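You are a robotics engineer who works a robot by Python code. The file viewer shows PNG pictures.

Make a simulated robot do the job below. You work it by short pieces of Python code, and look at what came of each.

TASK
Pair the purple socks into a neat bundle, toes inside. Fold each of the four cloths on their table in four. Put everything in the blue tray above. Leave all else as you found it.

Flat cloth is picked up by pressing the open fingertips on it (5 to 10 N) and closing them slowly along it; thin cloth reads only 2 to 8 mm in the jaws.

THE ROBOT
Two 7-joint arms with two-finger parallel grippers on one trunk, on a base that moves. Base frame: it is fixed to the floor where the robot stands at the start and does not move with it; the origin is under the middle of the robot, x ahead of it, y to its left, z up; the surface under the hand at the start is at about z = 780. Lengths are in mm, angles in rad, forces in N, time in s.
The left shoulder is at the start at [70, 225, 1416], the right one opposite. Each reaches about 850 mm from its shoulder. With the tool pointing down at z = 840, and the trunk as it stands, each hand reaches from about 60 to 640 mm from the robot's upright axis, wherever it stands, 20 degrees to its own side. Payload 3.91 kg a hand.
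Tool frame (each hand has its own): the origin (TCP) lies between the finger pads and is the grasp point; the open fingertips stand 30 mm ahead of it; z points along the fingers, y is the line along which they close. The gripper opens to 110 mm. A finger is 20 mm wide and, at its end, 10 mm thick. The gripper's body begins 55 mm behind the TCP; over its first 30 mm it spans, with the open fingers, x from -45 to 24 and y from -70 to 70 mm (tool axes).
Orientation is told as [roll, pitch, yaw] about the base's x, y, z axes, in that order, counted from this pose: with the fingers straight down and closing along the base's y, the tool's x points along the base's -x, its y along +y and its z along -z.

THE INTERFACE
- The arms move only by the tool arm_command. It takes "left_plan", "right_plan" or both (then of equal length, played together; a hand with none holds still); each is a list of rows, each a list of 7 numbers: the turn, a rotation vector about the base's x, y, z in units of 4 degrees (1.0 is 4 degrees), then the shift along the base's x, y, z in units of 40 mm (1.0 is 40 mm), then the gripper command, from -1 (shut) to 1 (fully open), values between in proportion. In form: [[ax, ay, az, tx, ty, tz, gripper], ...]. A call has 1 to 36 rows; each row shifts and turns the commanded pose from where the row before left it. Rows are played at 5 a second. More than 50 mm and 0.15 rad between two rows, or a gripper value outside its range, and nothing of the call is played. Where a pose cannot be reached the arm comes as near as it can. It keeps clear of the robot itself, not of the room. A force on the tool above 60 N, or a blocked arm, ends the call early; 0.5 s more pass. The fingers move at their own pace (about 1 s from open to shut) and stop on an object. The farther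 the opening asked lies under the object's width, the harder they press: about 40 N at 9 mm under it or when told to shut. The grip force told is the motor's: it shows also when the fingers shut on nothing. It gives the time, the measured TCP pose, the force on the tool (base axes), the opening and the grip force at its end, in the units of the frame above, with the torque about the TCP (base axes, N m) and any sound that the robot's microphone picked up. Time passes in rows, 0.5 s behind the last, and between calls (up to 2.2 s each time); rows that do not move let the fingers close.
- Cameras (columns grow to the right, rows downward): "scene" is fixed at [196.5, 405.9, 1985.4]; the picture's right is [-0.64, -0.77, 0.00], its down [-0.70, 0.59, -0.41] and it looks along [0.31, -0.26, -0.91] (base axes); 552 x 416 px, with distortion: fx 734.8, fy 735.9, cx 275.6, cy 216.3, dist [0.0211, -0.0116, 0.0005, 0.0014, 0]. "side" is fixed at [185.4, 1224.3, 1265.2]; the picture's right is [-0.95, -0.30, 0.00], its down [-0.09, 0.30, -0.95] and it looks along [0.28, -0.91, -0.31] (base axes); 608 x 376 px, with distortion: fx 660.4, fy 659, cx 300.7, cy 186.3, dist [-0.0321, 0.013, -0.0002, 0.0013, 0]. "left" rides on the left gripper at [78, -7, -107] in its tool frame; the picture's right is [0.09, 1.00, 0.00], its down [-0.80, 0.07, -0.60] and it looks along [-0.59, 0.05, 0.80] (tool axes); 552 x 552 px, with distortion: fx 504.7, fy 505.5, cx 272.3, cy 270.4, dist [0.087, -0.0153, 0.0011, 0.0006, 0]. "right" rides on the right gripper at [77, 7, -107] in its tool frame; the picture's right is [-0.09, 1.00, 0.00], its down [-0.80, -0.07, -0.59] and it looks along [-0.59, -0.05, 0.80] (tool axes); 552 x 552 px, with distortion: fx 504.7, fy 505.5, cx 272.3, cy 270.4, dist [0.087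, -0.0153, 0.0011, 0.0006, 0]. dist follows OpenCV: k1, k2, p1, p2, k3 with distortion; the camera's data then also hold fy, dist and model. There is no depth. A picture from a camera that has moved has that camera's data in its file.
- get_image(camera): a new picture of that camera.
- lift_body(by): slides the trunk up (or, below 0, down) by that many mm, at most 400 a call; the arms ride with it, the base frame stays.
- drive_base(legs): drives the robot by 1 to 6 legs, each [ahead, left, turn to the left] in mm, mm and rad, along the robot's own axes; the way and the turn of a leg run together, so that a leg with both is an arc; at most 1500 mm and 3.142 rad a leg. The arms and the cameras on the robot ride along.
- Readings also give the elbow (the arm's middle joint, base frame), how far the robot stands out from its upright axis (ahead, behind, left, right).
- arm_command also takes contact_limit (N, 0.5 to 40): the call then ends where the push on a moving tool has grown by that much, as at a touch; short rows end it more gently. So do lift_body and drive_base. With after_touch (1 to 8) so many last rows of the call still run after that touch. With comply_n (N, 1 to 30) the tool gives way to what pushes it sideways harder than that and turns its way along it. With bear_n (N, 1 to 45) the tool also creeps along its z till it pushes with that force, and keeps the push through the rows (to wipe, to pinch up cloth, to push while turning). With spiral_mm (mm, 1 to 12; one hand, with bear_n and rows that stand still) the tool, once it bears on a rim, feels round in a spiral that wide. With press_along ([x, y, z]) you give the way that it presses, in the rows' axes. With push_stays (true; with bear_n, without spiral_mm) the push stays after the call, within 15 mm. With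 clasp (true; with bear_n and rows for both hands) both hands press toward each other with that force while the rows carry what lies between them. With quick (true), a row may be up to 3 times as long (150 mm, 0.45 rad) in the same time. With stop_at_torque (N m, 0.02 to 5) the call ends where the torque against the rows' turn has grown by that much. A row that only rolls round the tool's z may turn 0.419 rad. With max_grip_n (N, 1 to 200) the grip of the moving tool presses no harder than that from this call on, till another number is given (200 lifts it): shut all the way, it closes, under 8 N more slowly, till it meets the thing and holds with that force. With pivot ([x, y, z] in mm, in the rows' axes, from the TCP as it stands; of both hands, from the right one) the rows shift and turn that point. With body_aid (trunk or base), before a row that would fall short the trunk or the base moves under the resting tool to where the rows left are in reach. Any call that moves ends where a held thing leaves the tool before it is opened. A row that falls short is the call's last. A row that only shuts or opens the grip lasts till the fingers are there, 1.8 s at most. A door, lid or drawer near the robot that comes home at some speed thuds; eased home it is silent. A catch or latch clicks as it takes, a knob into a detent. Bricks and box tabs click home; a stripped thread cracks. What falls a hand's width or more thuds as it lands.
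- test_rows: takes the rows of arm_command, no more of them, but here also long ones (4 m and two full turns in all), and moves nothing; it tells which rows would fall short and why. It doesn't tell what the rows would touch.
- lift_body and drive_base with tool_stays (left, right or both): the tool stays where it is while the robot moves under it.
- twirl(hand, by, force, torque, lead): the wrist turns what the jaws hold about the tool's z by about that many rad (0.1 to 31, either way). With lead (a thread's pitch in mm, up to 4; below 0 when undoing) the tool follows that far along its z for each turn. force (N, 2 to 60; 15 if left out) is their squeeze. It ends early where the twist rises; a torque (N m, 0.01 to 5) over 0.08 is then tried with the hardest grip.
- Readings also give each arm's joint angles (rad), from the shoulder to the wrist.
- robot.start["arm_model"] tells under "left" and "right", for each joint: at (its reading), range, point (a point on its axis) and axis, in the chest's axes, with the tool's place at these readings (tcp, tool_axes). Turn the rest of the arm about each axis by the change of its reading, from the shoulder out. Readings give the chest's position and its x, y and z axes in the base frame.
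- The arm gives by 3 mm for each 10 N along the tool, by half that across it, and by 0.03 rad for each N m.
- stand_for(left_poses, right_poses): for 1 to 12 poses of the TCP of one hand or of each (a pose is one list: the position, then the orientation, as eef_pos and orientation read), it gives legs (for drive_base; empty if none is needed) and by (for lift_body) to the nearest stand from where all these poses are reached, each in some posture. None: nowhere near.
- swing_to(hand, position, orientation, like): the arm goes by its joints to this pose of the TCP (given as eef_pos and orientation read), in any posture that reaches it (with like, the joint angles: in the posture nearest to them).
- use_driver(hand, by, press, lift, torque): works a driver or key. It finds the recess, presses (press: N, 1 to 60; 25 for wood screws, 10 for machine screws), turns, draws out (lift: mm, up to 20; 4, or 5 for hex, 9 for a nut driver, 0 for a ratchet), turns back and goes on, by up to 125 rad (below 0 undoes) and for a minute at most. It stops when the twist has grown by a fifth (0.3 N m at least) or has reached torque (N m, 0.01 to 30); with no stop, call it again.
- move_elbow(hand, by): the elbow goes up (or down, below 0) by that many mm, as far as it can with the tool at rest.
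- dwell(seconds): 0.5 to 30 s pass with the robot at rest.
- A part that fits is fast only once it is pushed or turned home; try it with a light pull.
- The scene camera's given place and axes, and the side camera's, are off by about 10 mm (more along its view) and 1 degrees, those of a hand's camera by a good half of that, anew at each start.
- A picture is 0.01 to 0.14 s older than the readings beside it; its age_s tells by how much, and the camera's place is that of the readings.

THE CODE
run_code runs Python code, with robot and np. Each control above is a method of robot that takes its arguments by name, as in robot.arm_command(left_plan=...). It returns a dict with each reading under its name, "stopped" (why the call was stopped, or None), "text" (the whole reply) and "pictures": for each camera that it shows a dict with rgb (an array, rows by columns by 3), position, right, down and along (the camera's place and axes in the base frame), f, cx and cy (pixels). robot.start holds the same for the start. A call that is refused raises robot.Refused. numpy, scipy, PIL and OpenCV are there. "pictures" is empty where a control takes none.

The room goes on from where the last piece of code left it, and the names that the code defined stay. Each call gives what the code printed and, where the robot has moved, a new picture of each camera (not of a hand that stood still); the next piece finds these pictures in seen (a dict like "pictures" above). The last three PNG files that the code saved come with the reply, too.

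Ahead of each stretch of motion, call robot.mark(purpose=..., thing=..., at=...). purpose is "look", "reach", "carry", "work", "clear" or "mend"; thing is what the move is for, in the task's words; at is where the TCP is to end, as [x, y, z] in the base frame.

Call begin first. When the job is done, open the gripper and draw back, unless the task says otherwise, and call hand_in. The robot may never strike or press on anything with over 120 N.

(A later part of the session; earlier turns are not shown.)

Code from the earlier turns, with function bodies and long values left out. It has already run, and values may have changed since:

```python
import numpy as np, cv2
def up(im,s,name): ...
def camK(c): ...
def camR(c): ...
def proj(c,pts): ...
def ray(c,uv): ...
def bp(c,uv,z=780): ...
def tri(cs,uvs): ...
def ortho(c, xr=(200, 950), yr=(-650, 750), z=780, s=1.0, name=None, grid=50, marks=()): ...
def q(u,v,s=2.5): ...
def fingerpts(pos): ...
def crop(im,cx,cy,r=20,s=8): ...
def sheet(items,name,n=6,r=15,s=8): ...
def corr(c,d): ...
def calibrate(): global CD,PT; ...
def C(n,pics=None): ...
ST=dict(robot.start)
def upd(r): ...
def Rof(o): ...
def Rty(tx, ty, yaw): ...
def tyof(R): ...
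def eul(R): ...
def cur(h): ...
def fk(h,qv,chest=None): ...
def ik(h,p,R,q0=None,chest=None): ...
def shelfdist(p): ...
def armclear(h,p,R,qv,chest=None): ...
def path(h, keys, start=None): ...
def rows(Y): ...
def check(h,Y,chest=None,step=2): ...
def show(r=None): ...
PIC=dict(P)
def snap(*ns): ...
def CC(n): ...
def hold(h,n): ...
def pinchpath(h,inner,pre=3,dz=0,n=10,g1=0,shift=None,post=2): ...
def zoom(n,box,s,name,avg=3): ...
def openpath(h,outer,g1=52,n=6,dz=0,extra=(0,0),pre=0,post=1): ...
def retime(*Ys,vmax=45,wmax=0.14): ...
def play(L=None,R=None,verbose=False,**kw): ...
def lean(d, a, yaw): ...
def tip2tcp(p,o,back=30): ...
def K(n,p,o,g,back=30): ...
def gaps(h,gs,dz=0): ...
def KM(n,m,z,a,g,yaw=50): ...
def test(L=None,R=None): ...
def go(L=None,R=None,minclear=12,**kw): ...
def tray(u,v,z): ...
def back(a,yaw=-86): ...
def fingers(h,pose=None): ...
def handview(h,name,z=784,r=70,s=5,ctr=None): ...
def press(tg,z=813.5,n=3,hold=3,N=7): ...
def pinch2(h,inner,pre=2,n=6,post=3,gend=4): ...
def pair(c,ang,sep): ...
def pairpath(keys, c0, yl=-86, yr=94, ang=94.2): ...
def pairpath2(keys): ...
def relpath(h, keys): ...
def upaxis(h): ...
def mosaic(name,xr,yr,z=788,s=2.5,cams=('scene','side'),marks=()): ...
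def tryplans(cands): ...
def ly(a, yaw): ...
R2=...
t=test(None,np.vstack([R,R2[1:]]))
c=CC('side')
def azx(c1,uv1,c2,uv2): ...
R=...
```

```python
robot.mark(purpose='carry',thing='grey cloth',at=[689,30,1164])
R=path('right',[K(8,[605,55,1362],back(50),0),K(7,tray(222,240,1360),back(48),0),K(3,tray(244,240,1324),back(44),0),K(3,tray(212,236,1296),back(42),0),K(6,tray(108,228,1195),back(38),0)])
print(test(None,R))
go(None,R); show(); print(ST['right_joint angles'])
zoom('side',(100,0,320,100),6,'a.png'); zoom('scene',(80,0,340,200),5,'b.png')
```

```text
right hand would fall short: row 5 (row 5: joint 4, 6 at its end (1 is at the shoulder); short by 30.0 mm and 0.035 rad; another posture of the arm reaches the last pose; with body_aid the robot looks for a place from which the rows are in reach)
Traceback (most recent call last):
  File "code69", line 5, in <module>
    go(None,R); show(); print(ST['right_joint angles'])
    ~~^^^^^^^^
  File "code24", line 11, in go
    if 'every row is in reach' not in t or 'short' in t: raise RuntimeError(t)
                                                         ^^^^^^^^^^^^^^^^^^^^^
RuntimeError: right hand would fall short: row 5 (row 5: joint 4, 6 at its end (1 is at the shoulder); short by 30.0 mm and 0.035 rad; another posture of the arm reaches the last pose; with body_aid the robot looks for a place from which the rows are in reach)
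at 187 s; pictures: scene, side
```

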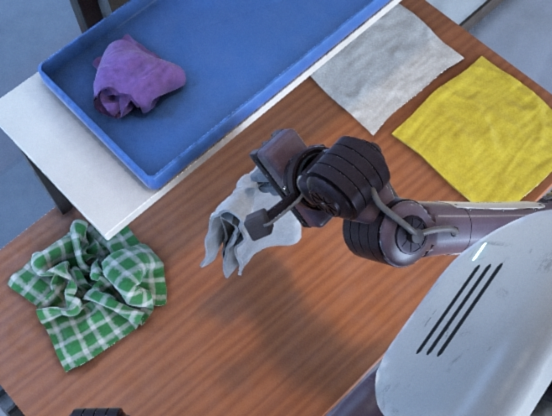

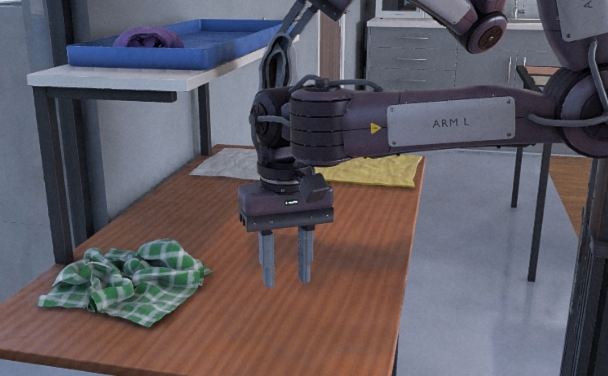

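```python
R=path('right',[K(4,[580,125,1255],back(44),0),K(4,[612,95,1362],back(52),0),K(3,[705,35,1366],back(52),0),K(4,tray(222,240,1360),back(48),0),K(3,tray(244,240,1324),back(44),0),K(3,tray(212,236,1296),back(42),0),K(6,tray(108,228,1195),back(38),0)])
print(test(None,R))
go(None,R); show(); print(ST['right_joint angles'])
zoom('side',(100,0,320,100),6,'a.png'); zoom('scene',(80,0,340,200),5,'b.png')
```

```text
every row is in reach
left [424.8 488.8 910.2   0.2  -0.  -55.5] gap 36.7 grip 0.0 F [0.4, 1.2, 0.3] elbow [84.0, 482.0, 1129.0]
right [ 741.6   30.2 1218.8    2.7  -37.8  -86. ] gap 6.2 grip 5.6 F [-1.2, 1.6, 2.7] elbow [345.0, 46.0, 1171.0]
t 193.0 stopped None base [99.6, 269.3, -0.002] chest [104.5, 265.2, 1416.5]
[0.55, -0.014, -0.089, 1.705, 0.815, -1.599, 0.791]
at 194 s; pictures: scene, right, side, a.png, b.png
```

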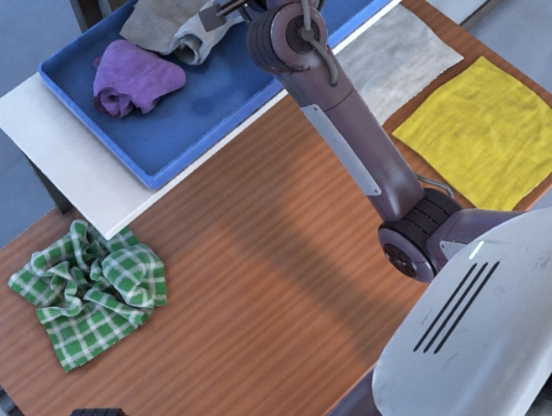

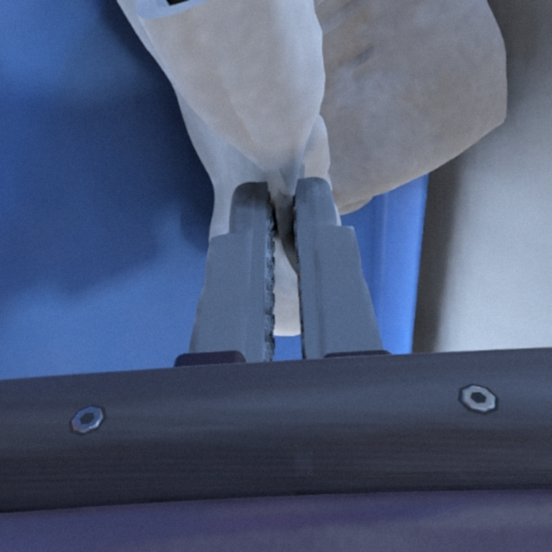

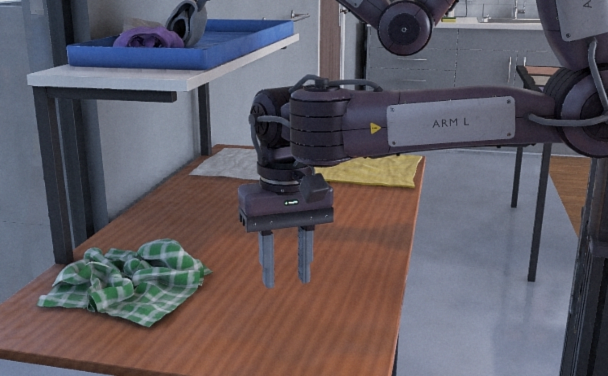

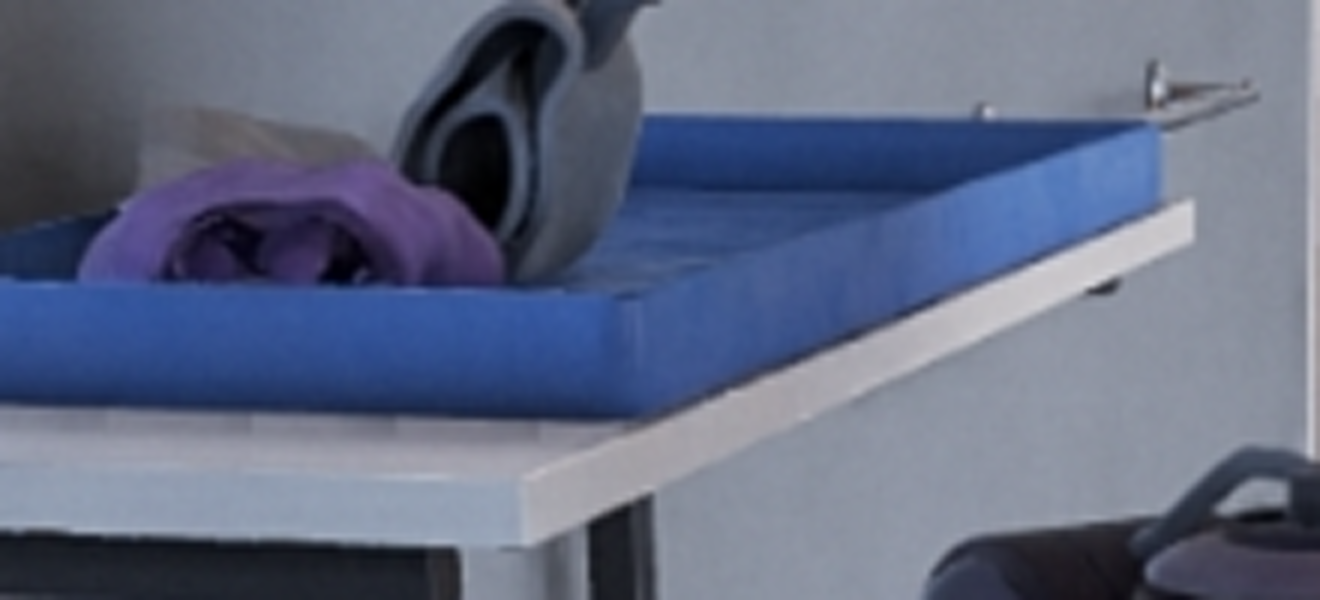

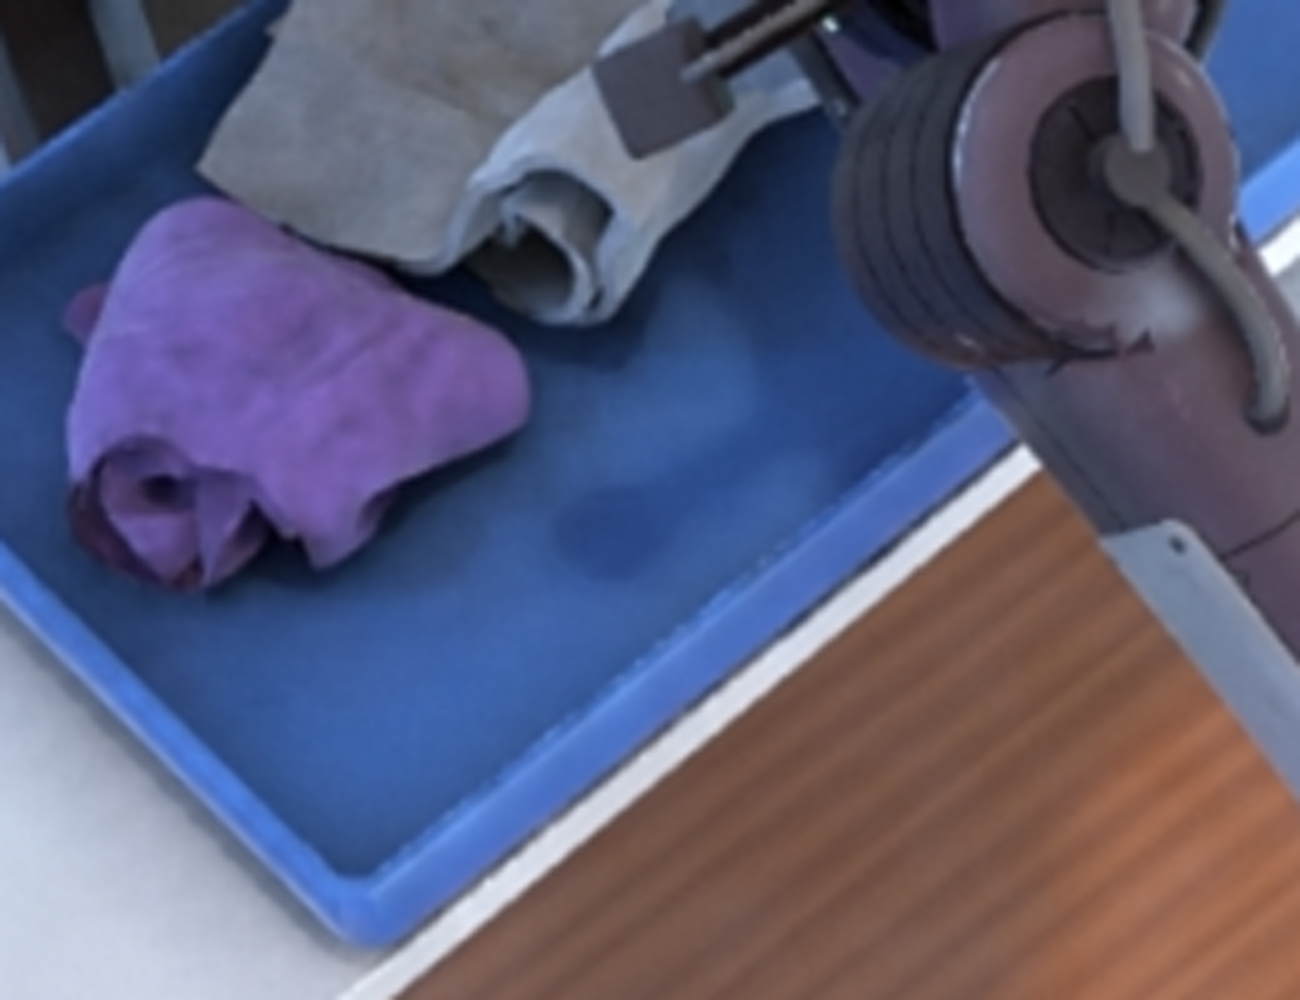

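```python
R=path('right',[K(3,tray(68,230,1168),back(38),0),K(4,tray(42,230,1139),back(36),0)])
check('right',R,step=1)
go(None,R,minclear=8); show()
zoom('side',(100,0,320,100),6,'a.png'); zoom('scene',(80,0,340,200),5,'b.png')
```

```text
right ik err max 0.0 shelf clearance [68, 59, 52, 47, 44, 43, 42, 40, 40] q [ 0.3  -0.02 -0.08  1.89  0.84 -1.57  0.74]
left [425.2 488.8 910.1   0.2  -0.  -55.5] gap 36.7 grip 0.0 F [0.4, 0.7, -1.0] elbow [85.0, 482.0, 1129.0]
right [ 677.7   22.  1163.     2.6  -35.8  -86. ] gap 6.2 grip 5.4 F [0.3, 0.8, 2.3] elbow [278.0, 46.0, 1136.0]
t 195.5 stopped None base [99.6, 269.3, -0.002] chest [104.7, 265.1, 1416.5]
at 196 s; pictures: scene, right, side, a.png, b.png
```

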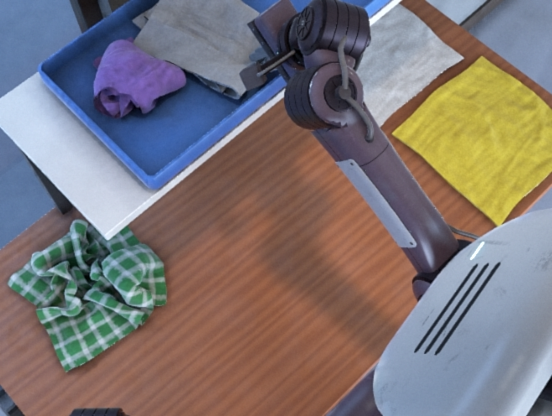

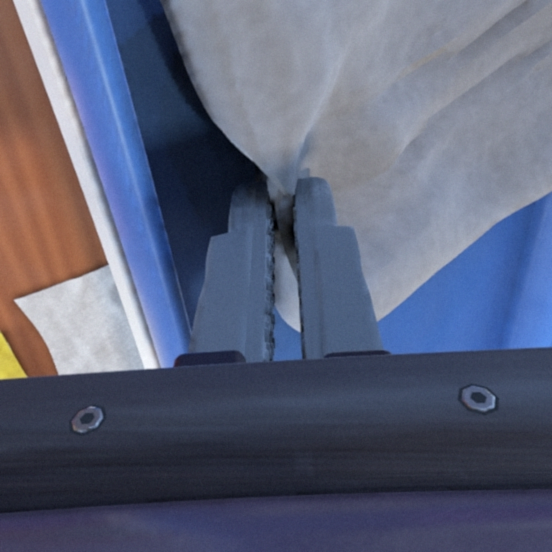

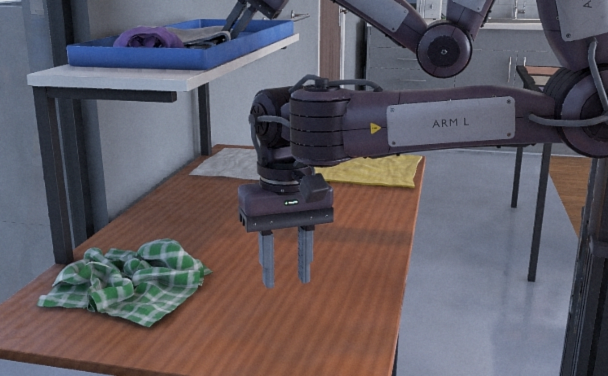

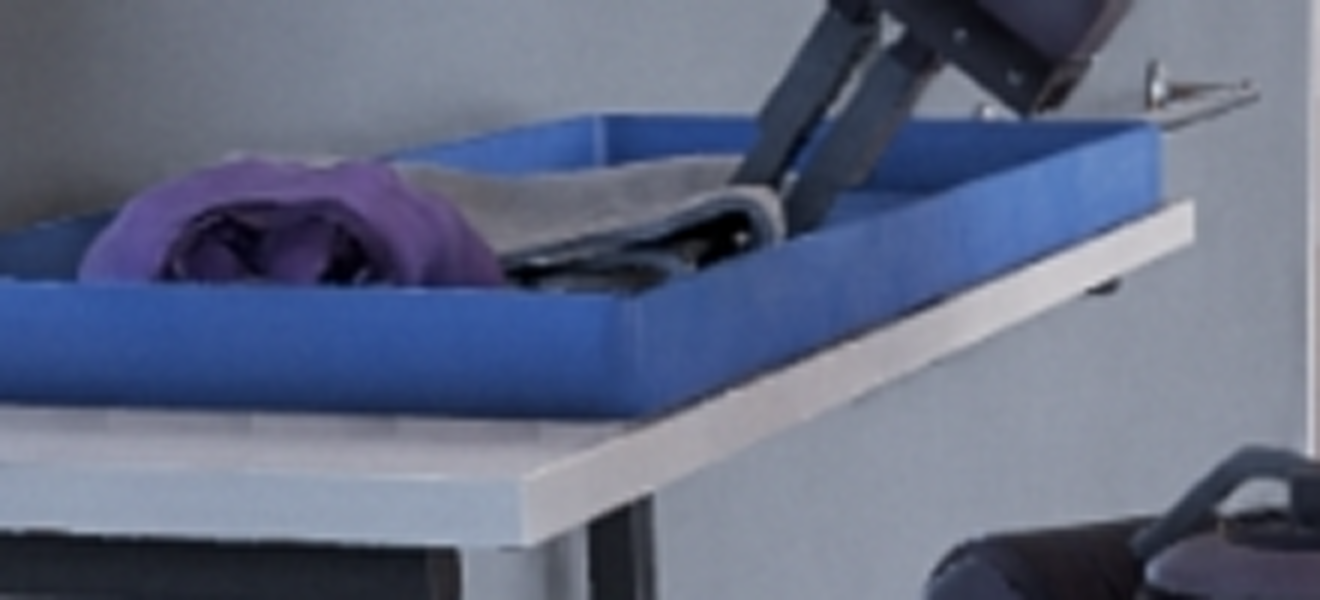

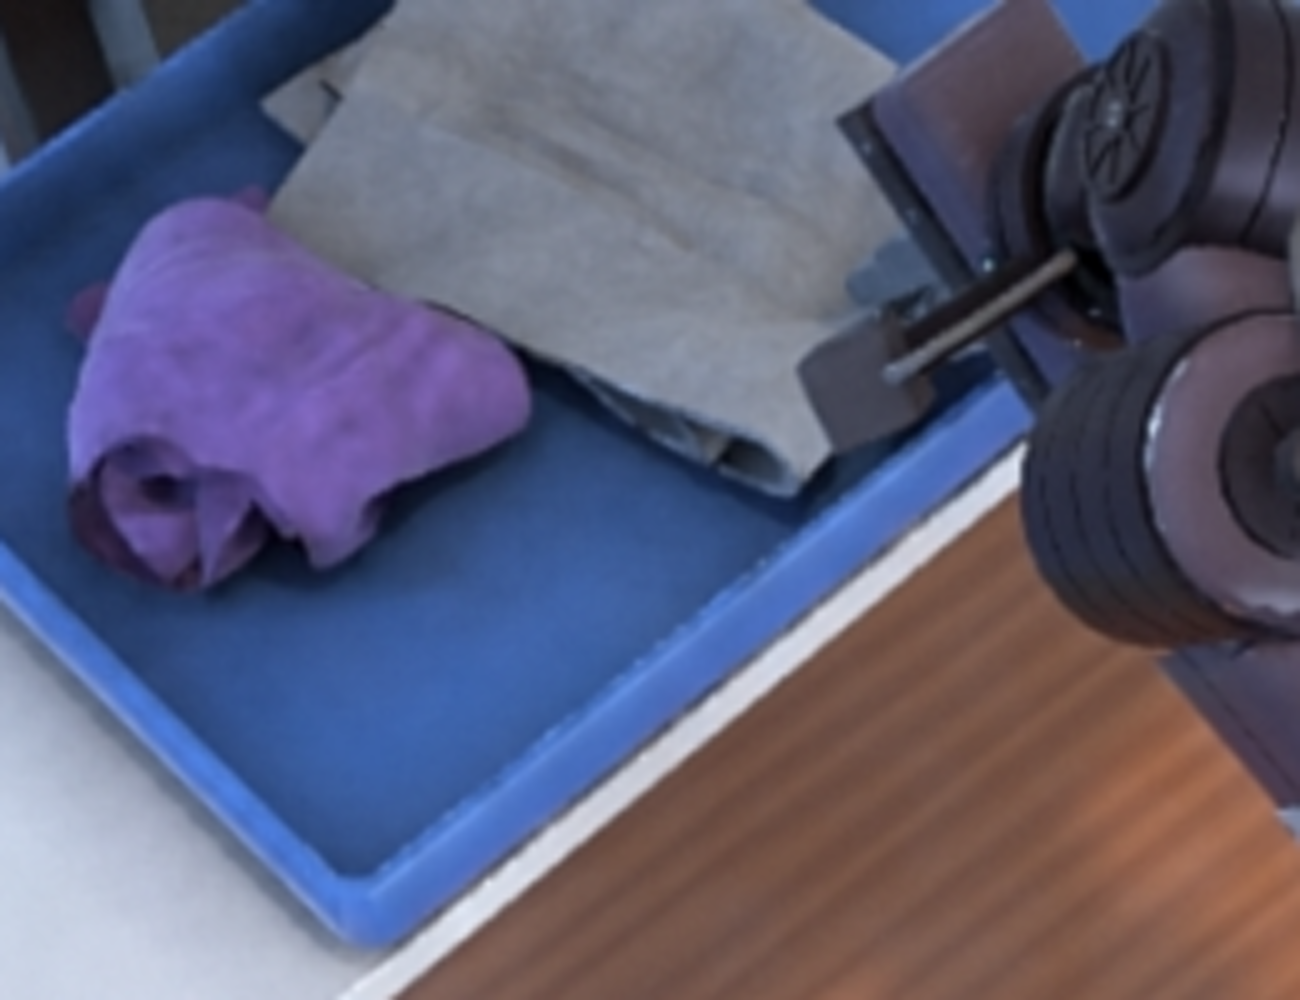

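```python
snap('right')
ortho(CC('scene'),xr=(640,920),yr=(-100,200),z=1128,s=3.5,name='o1.png',grid=20)
ortho(CC('right'),xr=(640,920),yr=(-100,200),z=1128,s=3.5,name='o2.png',grid=20);
```

```text
at 196 s; pictures: o1.png, o2.png
```

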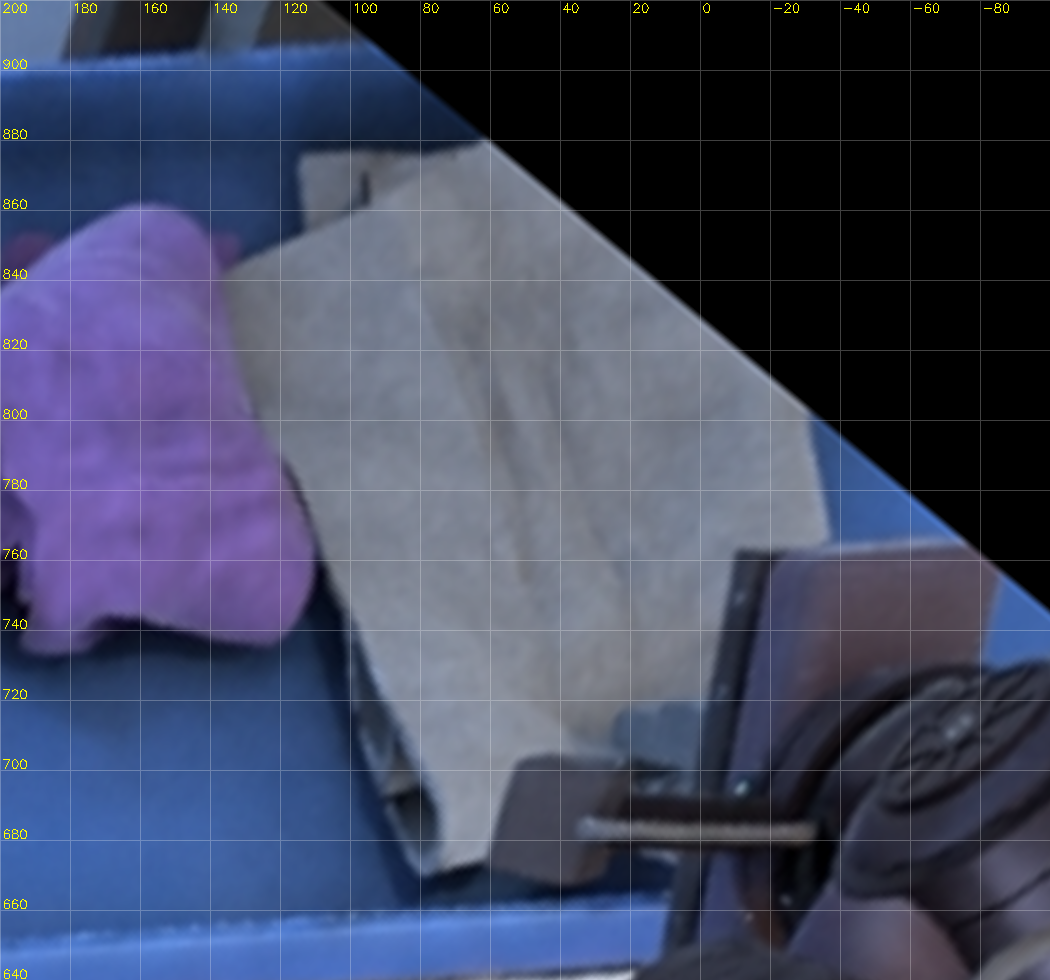

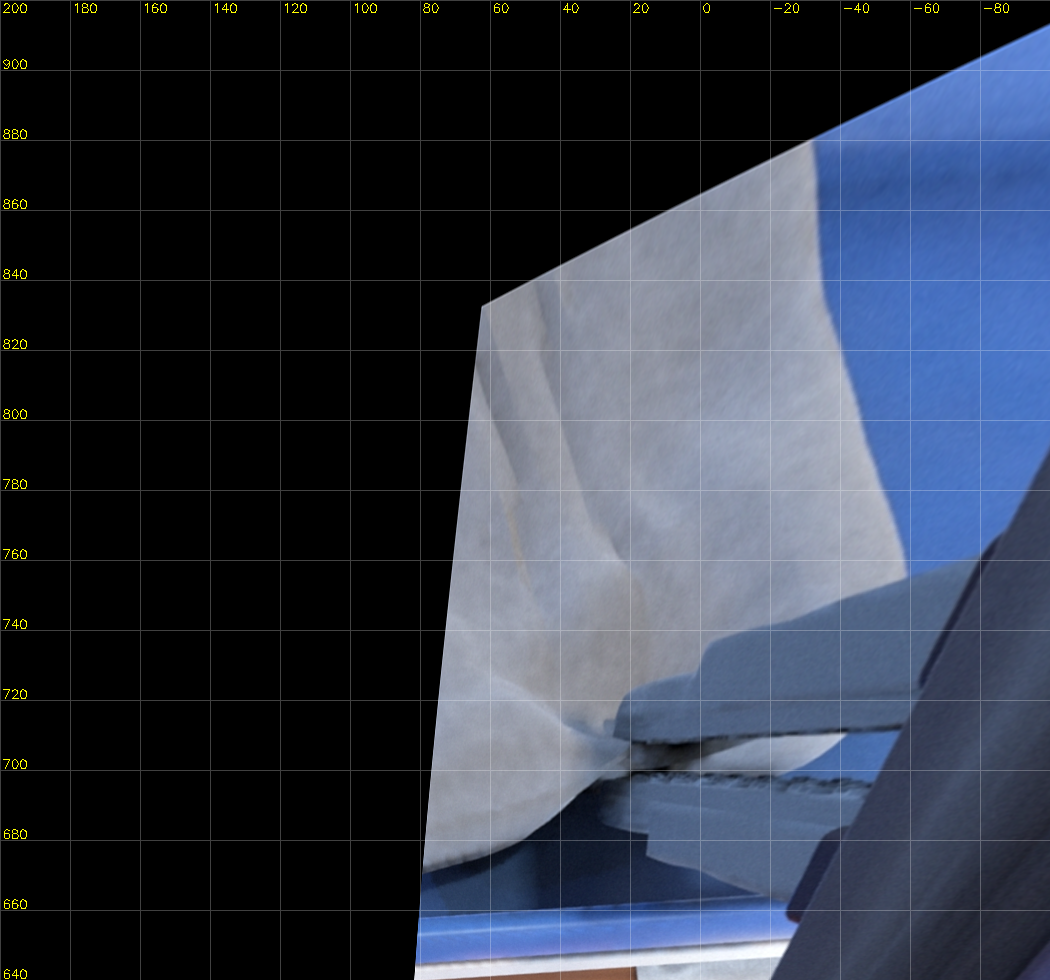

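```python
robot.mark(purpose='clear',thing='grey cloth',at=[670,40,1215])
R=path('right',[K(2,tray(42,230,1139),back(36),22),K(3,tray(26,230,1165),back(34),26),K(4,tray(50,185,1205),back(24),34),K(4,tray(105,140,1205),back(12),34)])
go(None,R,minclear=8); show()
zoom('side',(100,0,320,100),6,'a.png'); zoom('scene',(80,0,340,200),5,'b.png'); snap('right')
```

```text
left [425.6 489.5 909.8   0.2  -0.  -55.5] gap 36.7 grip 0.1 F [0.8, 1.2, -1.0] elbow [84.0, 482.0, 1129.0]
right [ 745.2  118.6 1234.6    0.6  -11.9  -86.1] gap 33.5 grip 0.0 F [-0.4, -0.2, 1.5] elbow [410.0, 45.0, 1234.0]
t 199.1 stopped None base [99.6, 269.3, -0.002] chest [106.5, 266.1, 1416.3]
at 199 s; pictures: scene, right, side, a.png, b.png
```

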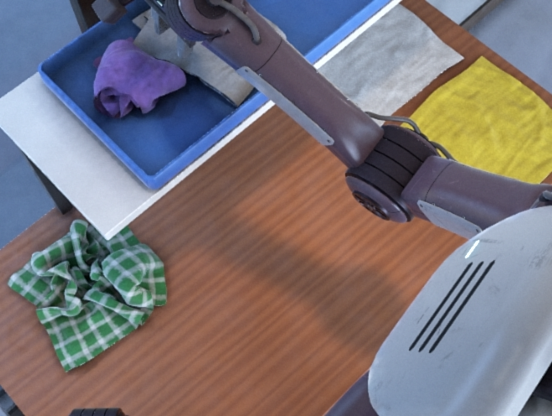

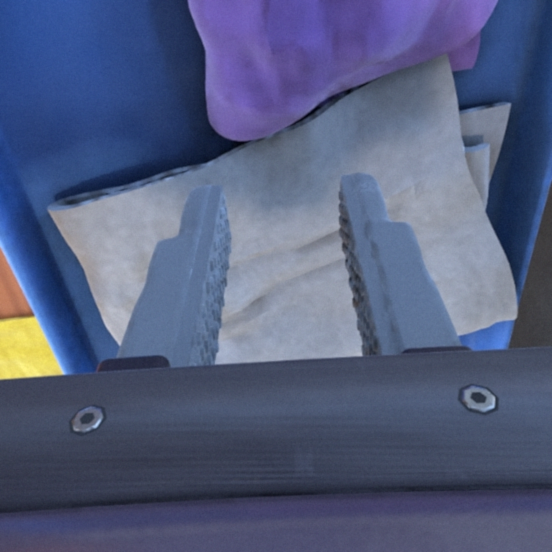

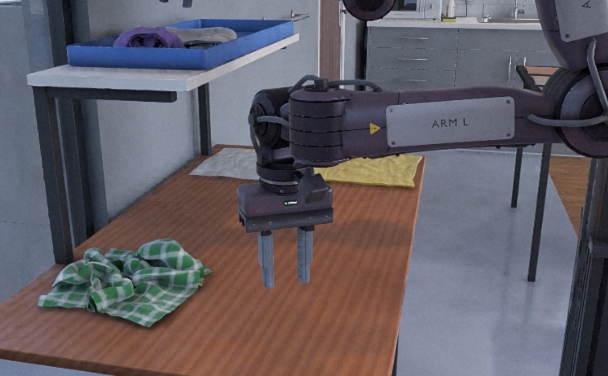

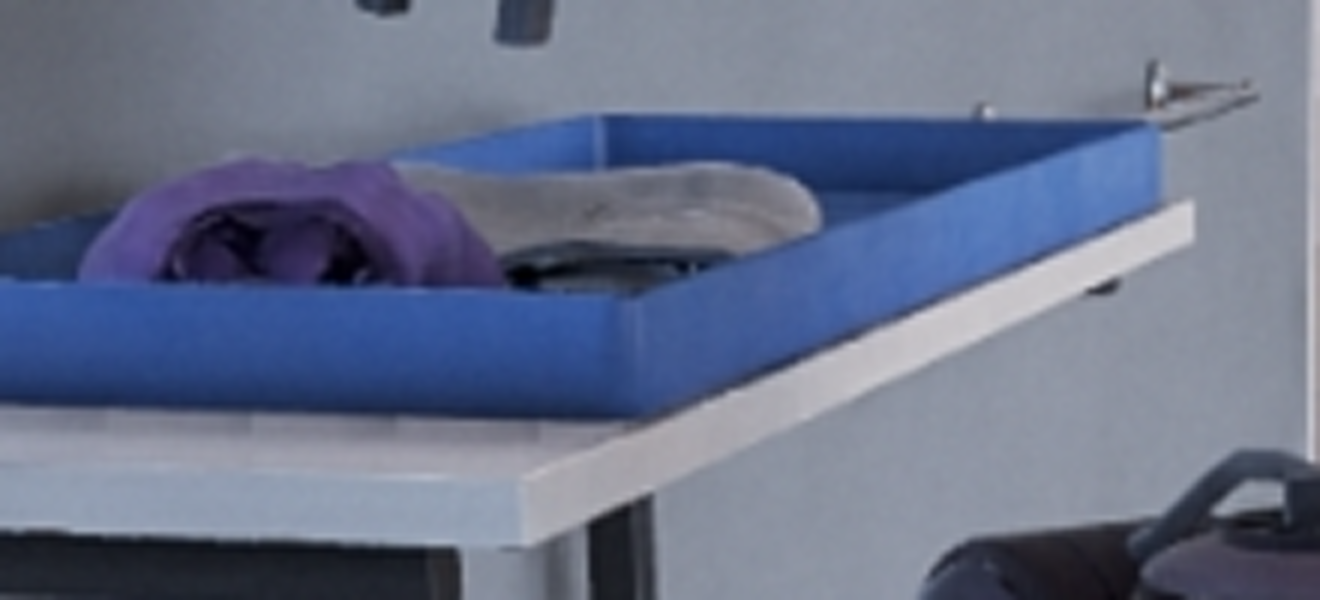

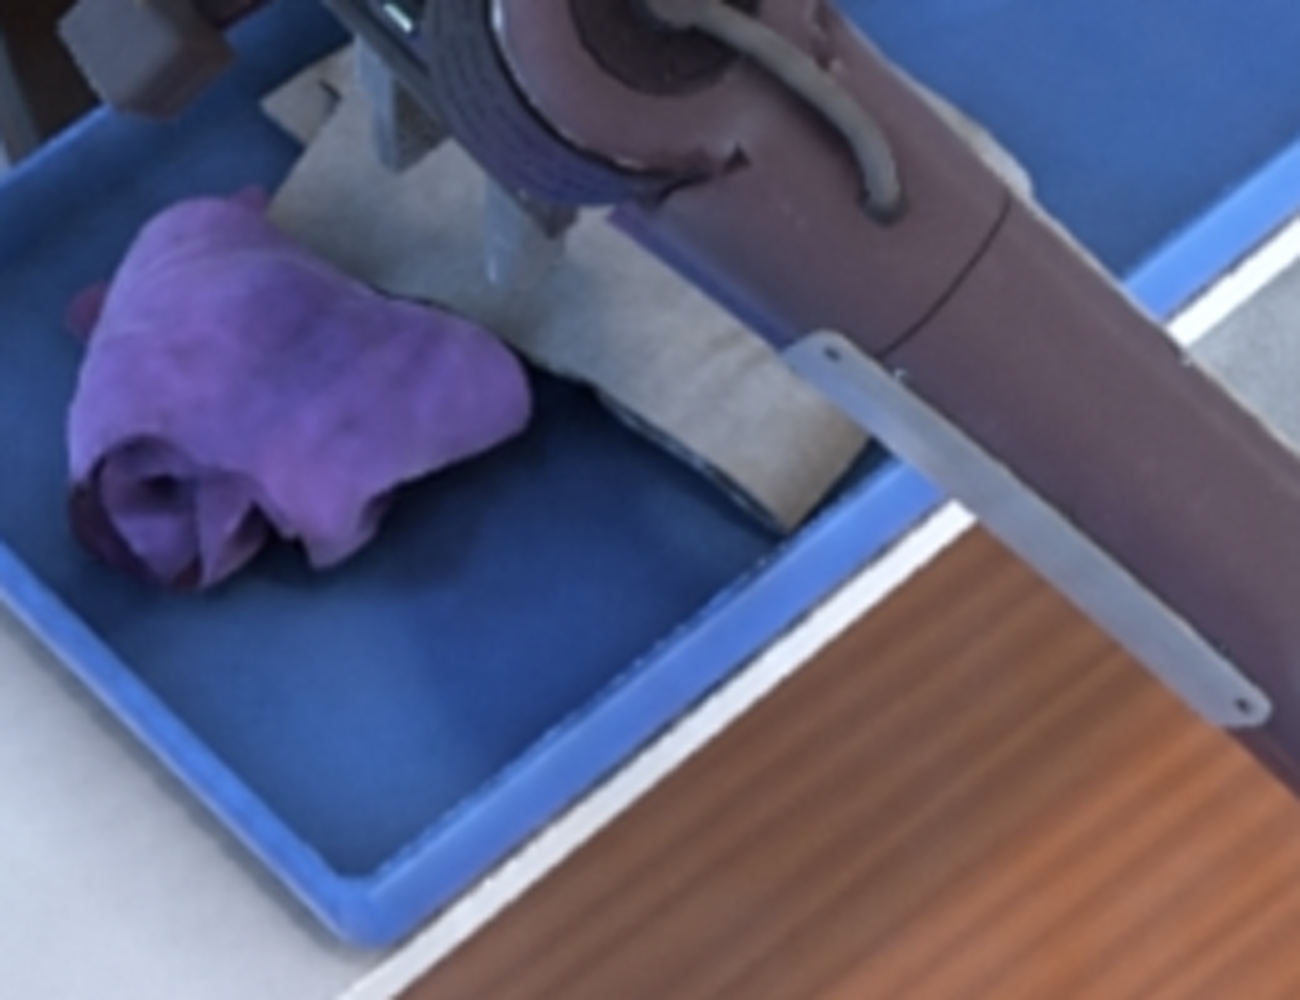

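```python
cs=[CC('scene'),CC('right')]
def sp(x,y): return (80+x/5-.4,y/5-.4)
for n,a,b in [('bottom',sp(262,103),(511,102)),('second',sp(322,83),(489,144)),('top',sp(266,212),(448,55)),('spine',sp(790,532),(48,209))]:
    print(n,tri(cs,[a,b]))
ortho(CC('right'),xr=(640,920),yr=(-100,200),z=1126,s=3.5,name='o2.png',grid=20)
up(PIC['right']['rgb'][20:370,280:552],3.5,'a.png')
```

```text
bottom (array([ 874.5 ,  114.15, 1128.31]), [np.float64(0.3554352537707324), np.float64(0.3554352537708136)])
second (array([ 863.31,   98.99, 1136.1 ]), [np.float64(0.0937578459163668), np.float64(0.09375784591650409)])
top (array([ 830.79,  140.8 , 1143.46]), [np.float64(0.6522824084515627), np.float64(0.6522824084516714)])
spine (array([ 663.49,   85.44, 1123.63]), [np.float64(0.19003186846701664), np.float64(0.19003186846683115)])
at 199 s; pictures: o2.png, a.png
```

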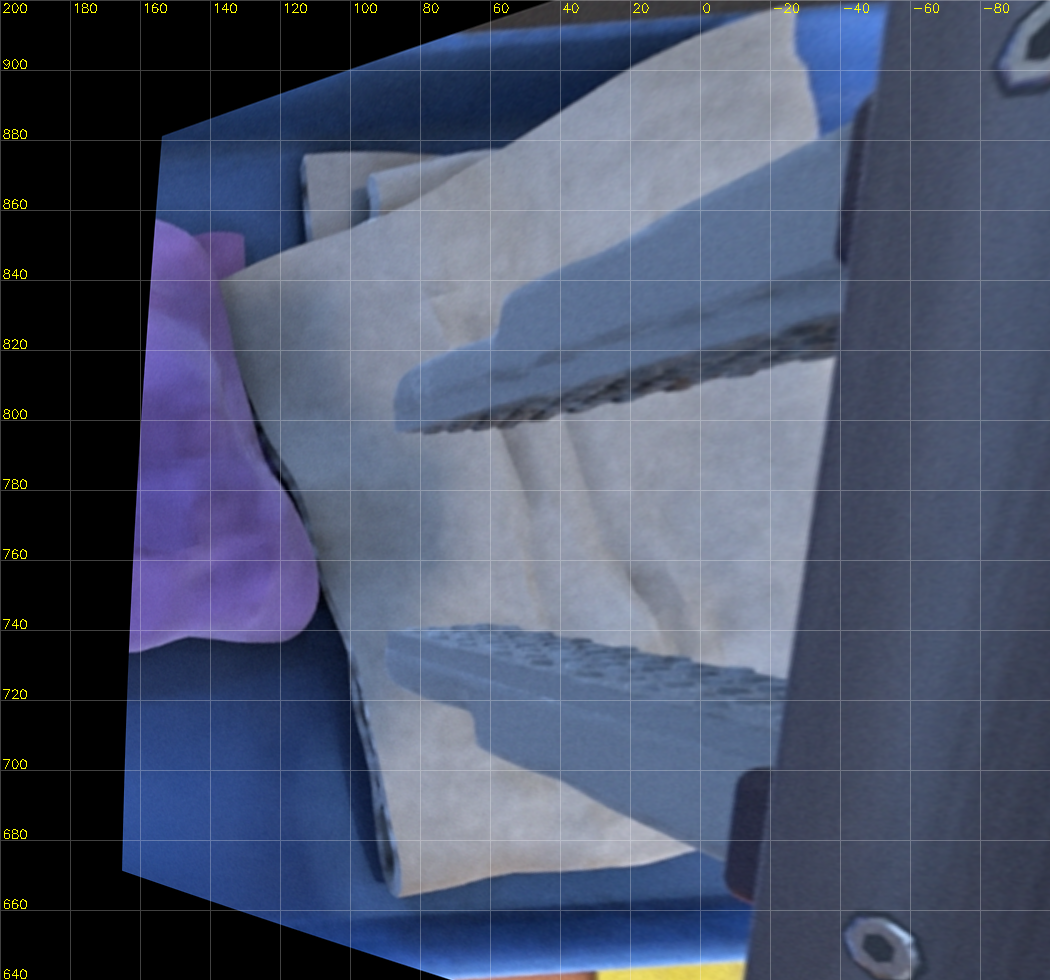

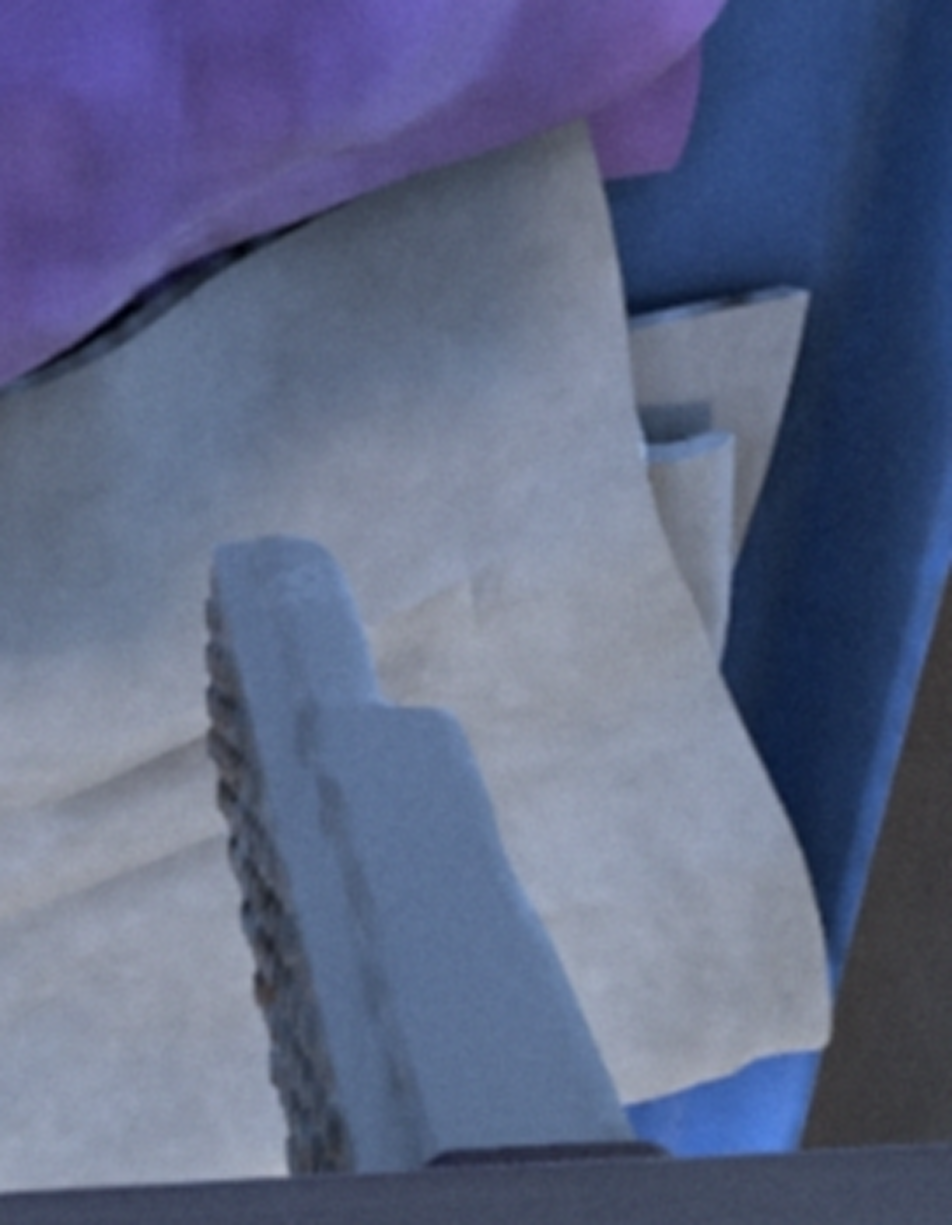

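```python
robot.mark(purpose='mend',thing='grey cloth',at=[838,-15,1162])
R=path('right',[K(5,[825,45,1180],back(20),6),K(3,[842,28,1146],back(22),6)])
go(None,R)
R=path('right',[K(6,[842,28,1122],back(22),6)])
r=go(None,R,minclear=0,contact_limit=5); show(); print(cur('right')[:3]+30*Rty(*cur('right')[3:6])[:,2])
```

```text
time: 203.9
left_eef_pos: [425.3, 489.0, 910.1]
left_orientation: [0.002, 0.002, -0.969]
left_wrist_force: [1.2, 1.6, -0.7]
left_ft_torque: [0.04, -0.03, 0.03]
left_finger_gap: 36.7
left_finger_force: 0.0
left_joint angles: [-0.358, -0.04, 0.185, 1.913, -0.871, -1.538, -0.286]
left_elbow: [84.0, 482.0, 1129.0]
right_eef_pos: [830.3, 26.1, 1161.2]
right_orientation: [0.386, 0.002, -1.499]
right_wrist_force: [-1.3, 0.2, 5.5]
right_ft_torque: [-0.12, -0.13, 0.19]
right_finger_gap: 5.9
right_finger_force: 0.1
right_joint angles: [0.874, -0.035, 0.031, 1.042, 0.389, -1.524, 1.107]
right_elbow: [414.0, 51.0, 1240.0]
right joints allow a turn about the tool's z of: [4.014, -6.283]
trunk travel left (down, up): [-912.0, 28.0]
robot x, y, heading: [99.6, 269.2, -0.002]
stands out: [760.0, 260.0, 320.0, 300.0]
chest position: [105.4, 265.3, 1416.3]
chest axes: [[1.0, 0.0013, -0.0032], [-0.0013, 1.0, -0.0001], [0.0032, 0.0001, 1.0]]
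stopped in row 6 (right hand): the force on the tool changed by as much as was asked; the commanded pose now lies on the row's line, as far along as the tool got
left [425.3 489.  910.1   0.2  -0.  -55.5] gap 36.7 grip 0.0 F [1.2, 1.6, -0.7] elbow [84.0, 482.0, 1129.0]
right [ 830.3   26.1 1161.2    1.7  -22.1  -85.9] gap 5.9 grip 0.1 F [-1.3, 0.2, 5.5] elbow [414.0, 51.0, 1240.0]
t 203.9 stopped stopped in row 6 (right hand): the force on the tool changed by as much as was asked; the commanded pose now lies on the row's line, as far along as the tool got base [99.6, 269.2, -0.002] chest [105.4, 265.3, 1416.3]
[ 841.56   26.97 1133.41]
at 204 s; pictures: scene, right, side
```

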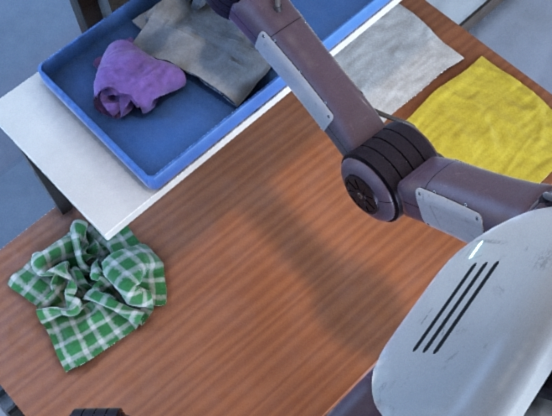

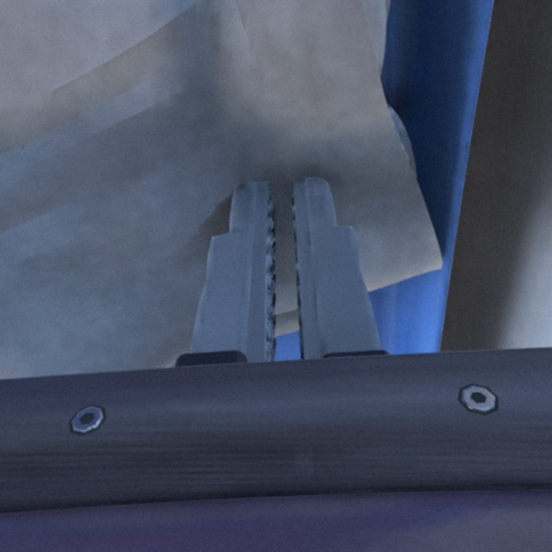

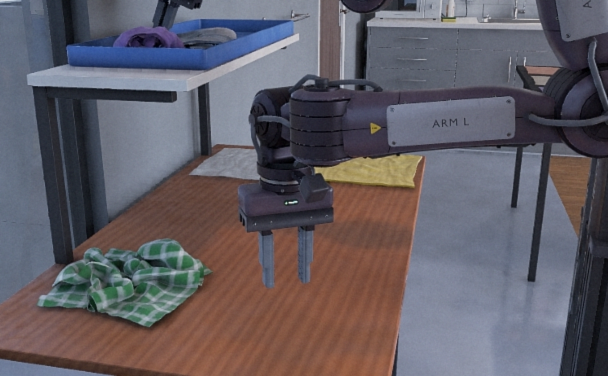

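```python
s=cur('right')
R=path('right',[(1,s[0],s[1],s[2]+2.2,*s[3:]),(7,s[0]+2,s[1]-36,s[2]+2.2,*s[3:])])
go(None,R,minclear=0); show()
zoom('scene',(80,0,340,200),5,'b.png')
```

```text
left [425.2 488.7 910.1   0.2  -0.  -55.5] gap 36.7 grip 0.1 F [1.1, 1.5, -0.6] elbow [84.0, 482.0, 1129.0]
right [ 831.8  -10.3 1162.8    1.8  -22.   -85.9] gap 5.9 grip 0.1 F [-0.7, 1.5, 2.4] elbow [417.0, 38.0, 1244.0]
t 205.9 stopped None base [99.6, 269.3, -0.002] chest [105.8, 265.0, 1416.3]
at 206 s; pictures: scene, right, side, b.png
```

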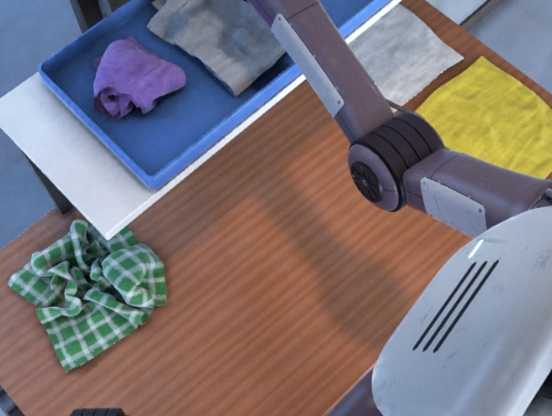

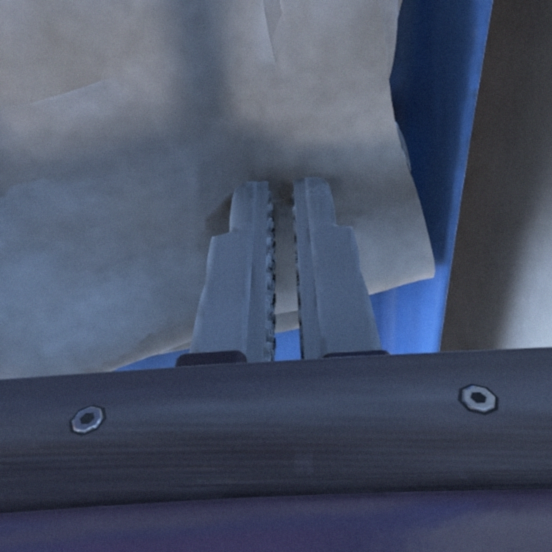

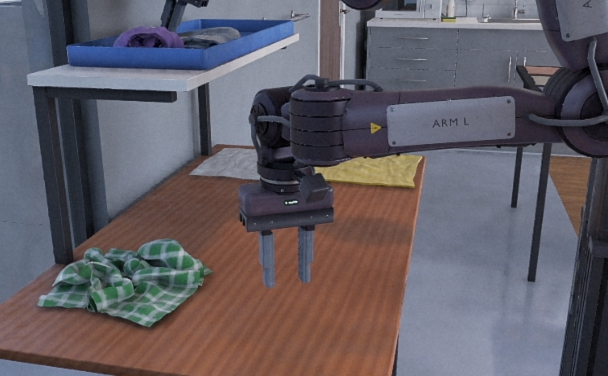

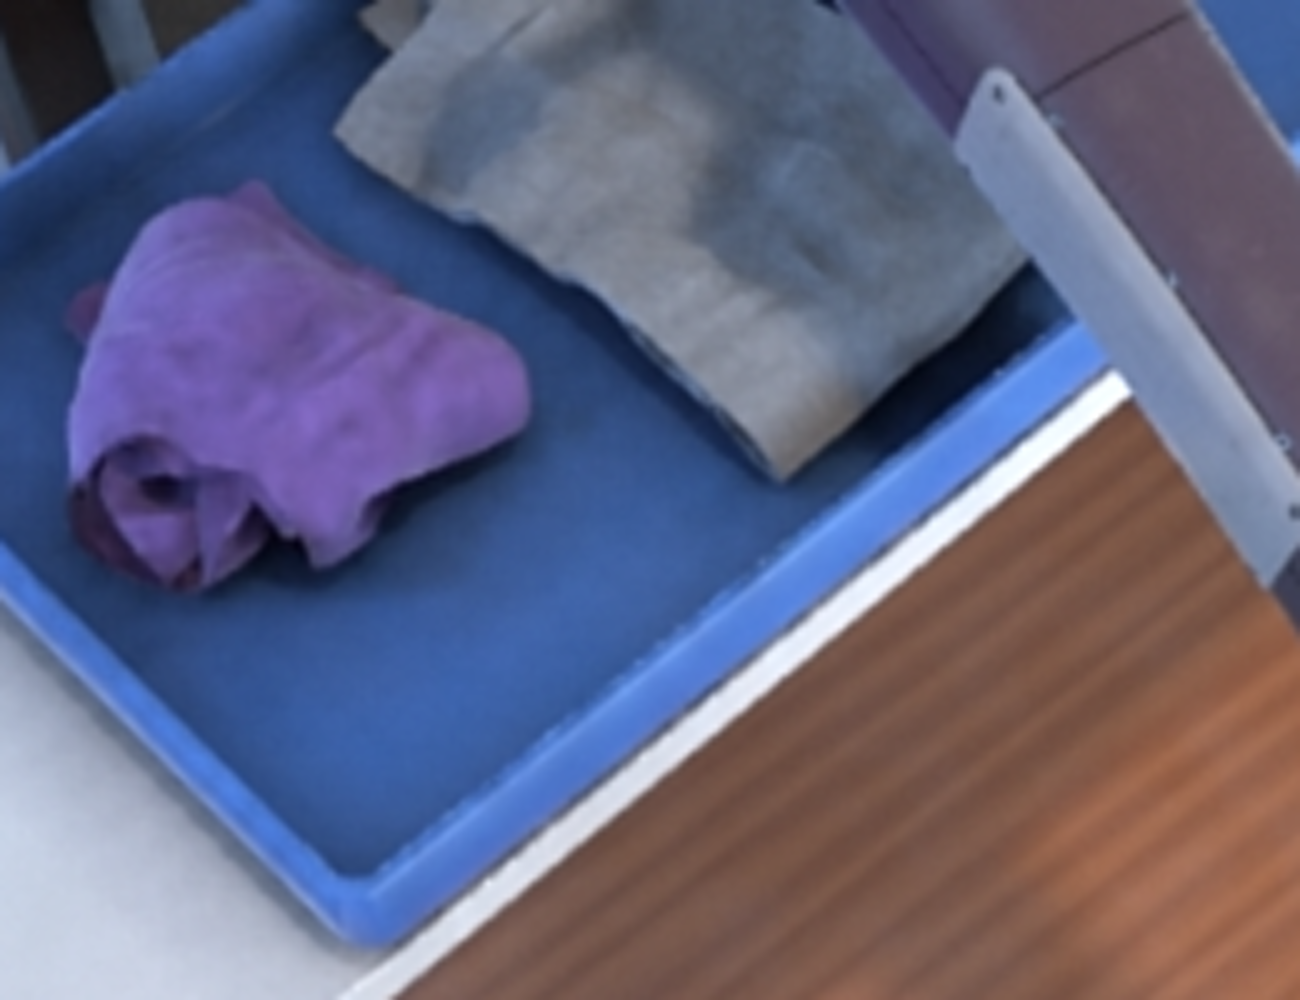

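```python
R=path('right',[K(3,[840,-5,1170],back(22),20),K(4,[822,85,1185],back(20),34)])
go(None,R); snap('right'); zoom('scene',(80,0,340,200),5,'b.png')
ortho(CC('right'),xr=(640,920),yr=(-100,200),z=1126,s=3.5,name='o2.png',grid=20);
```

```text
at 208 s; pictures: scene, right, side, b.png, o2.png
```

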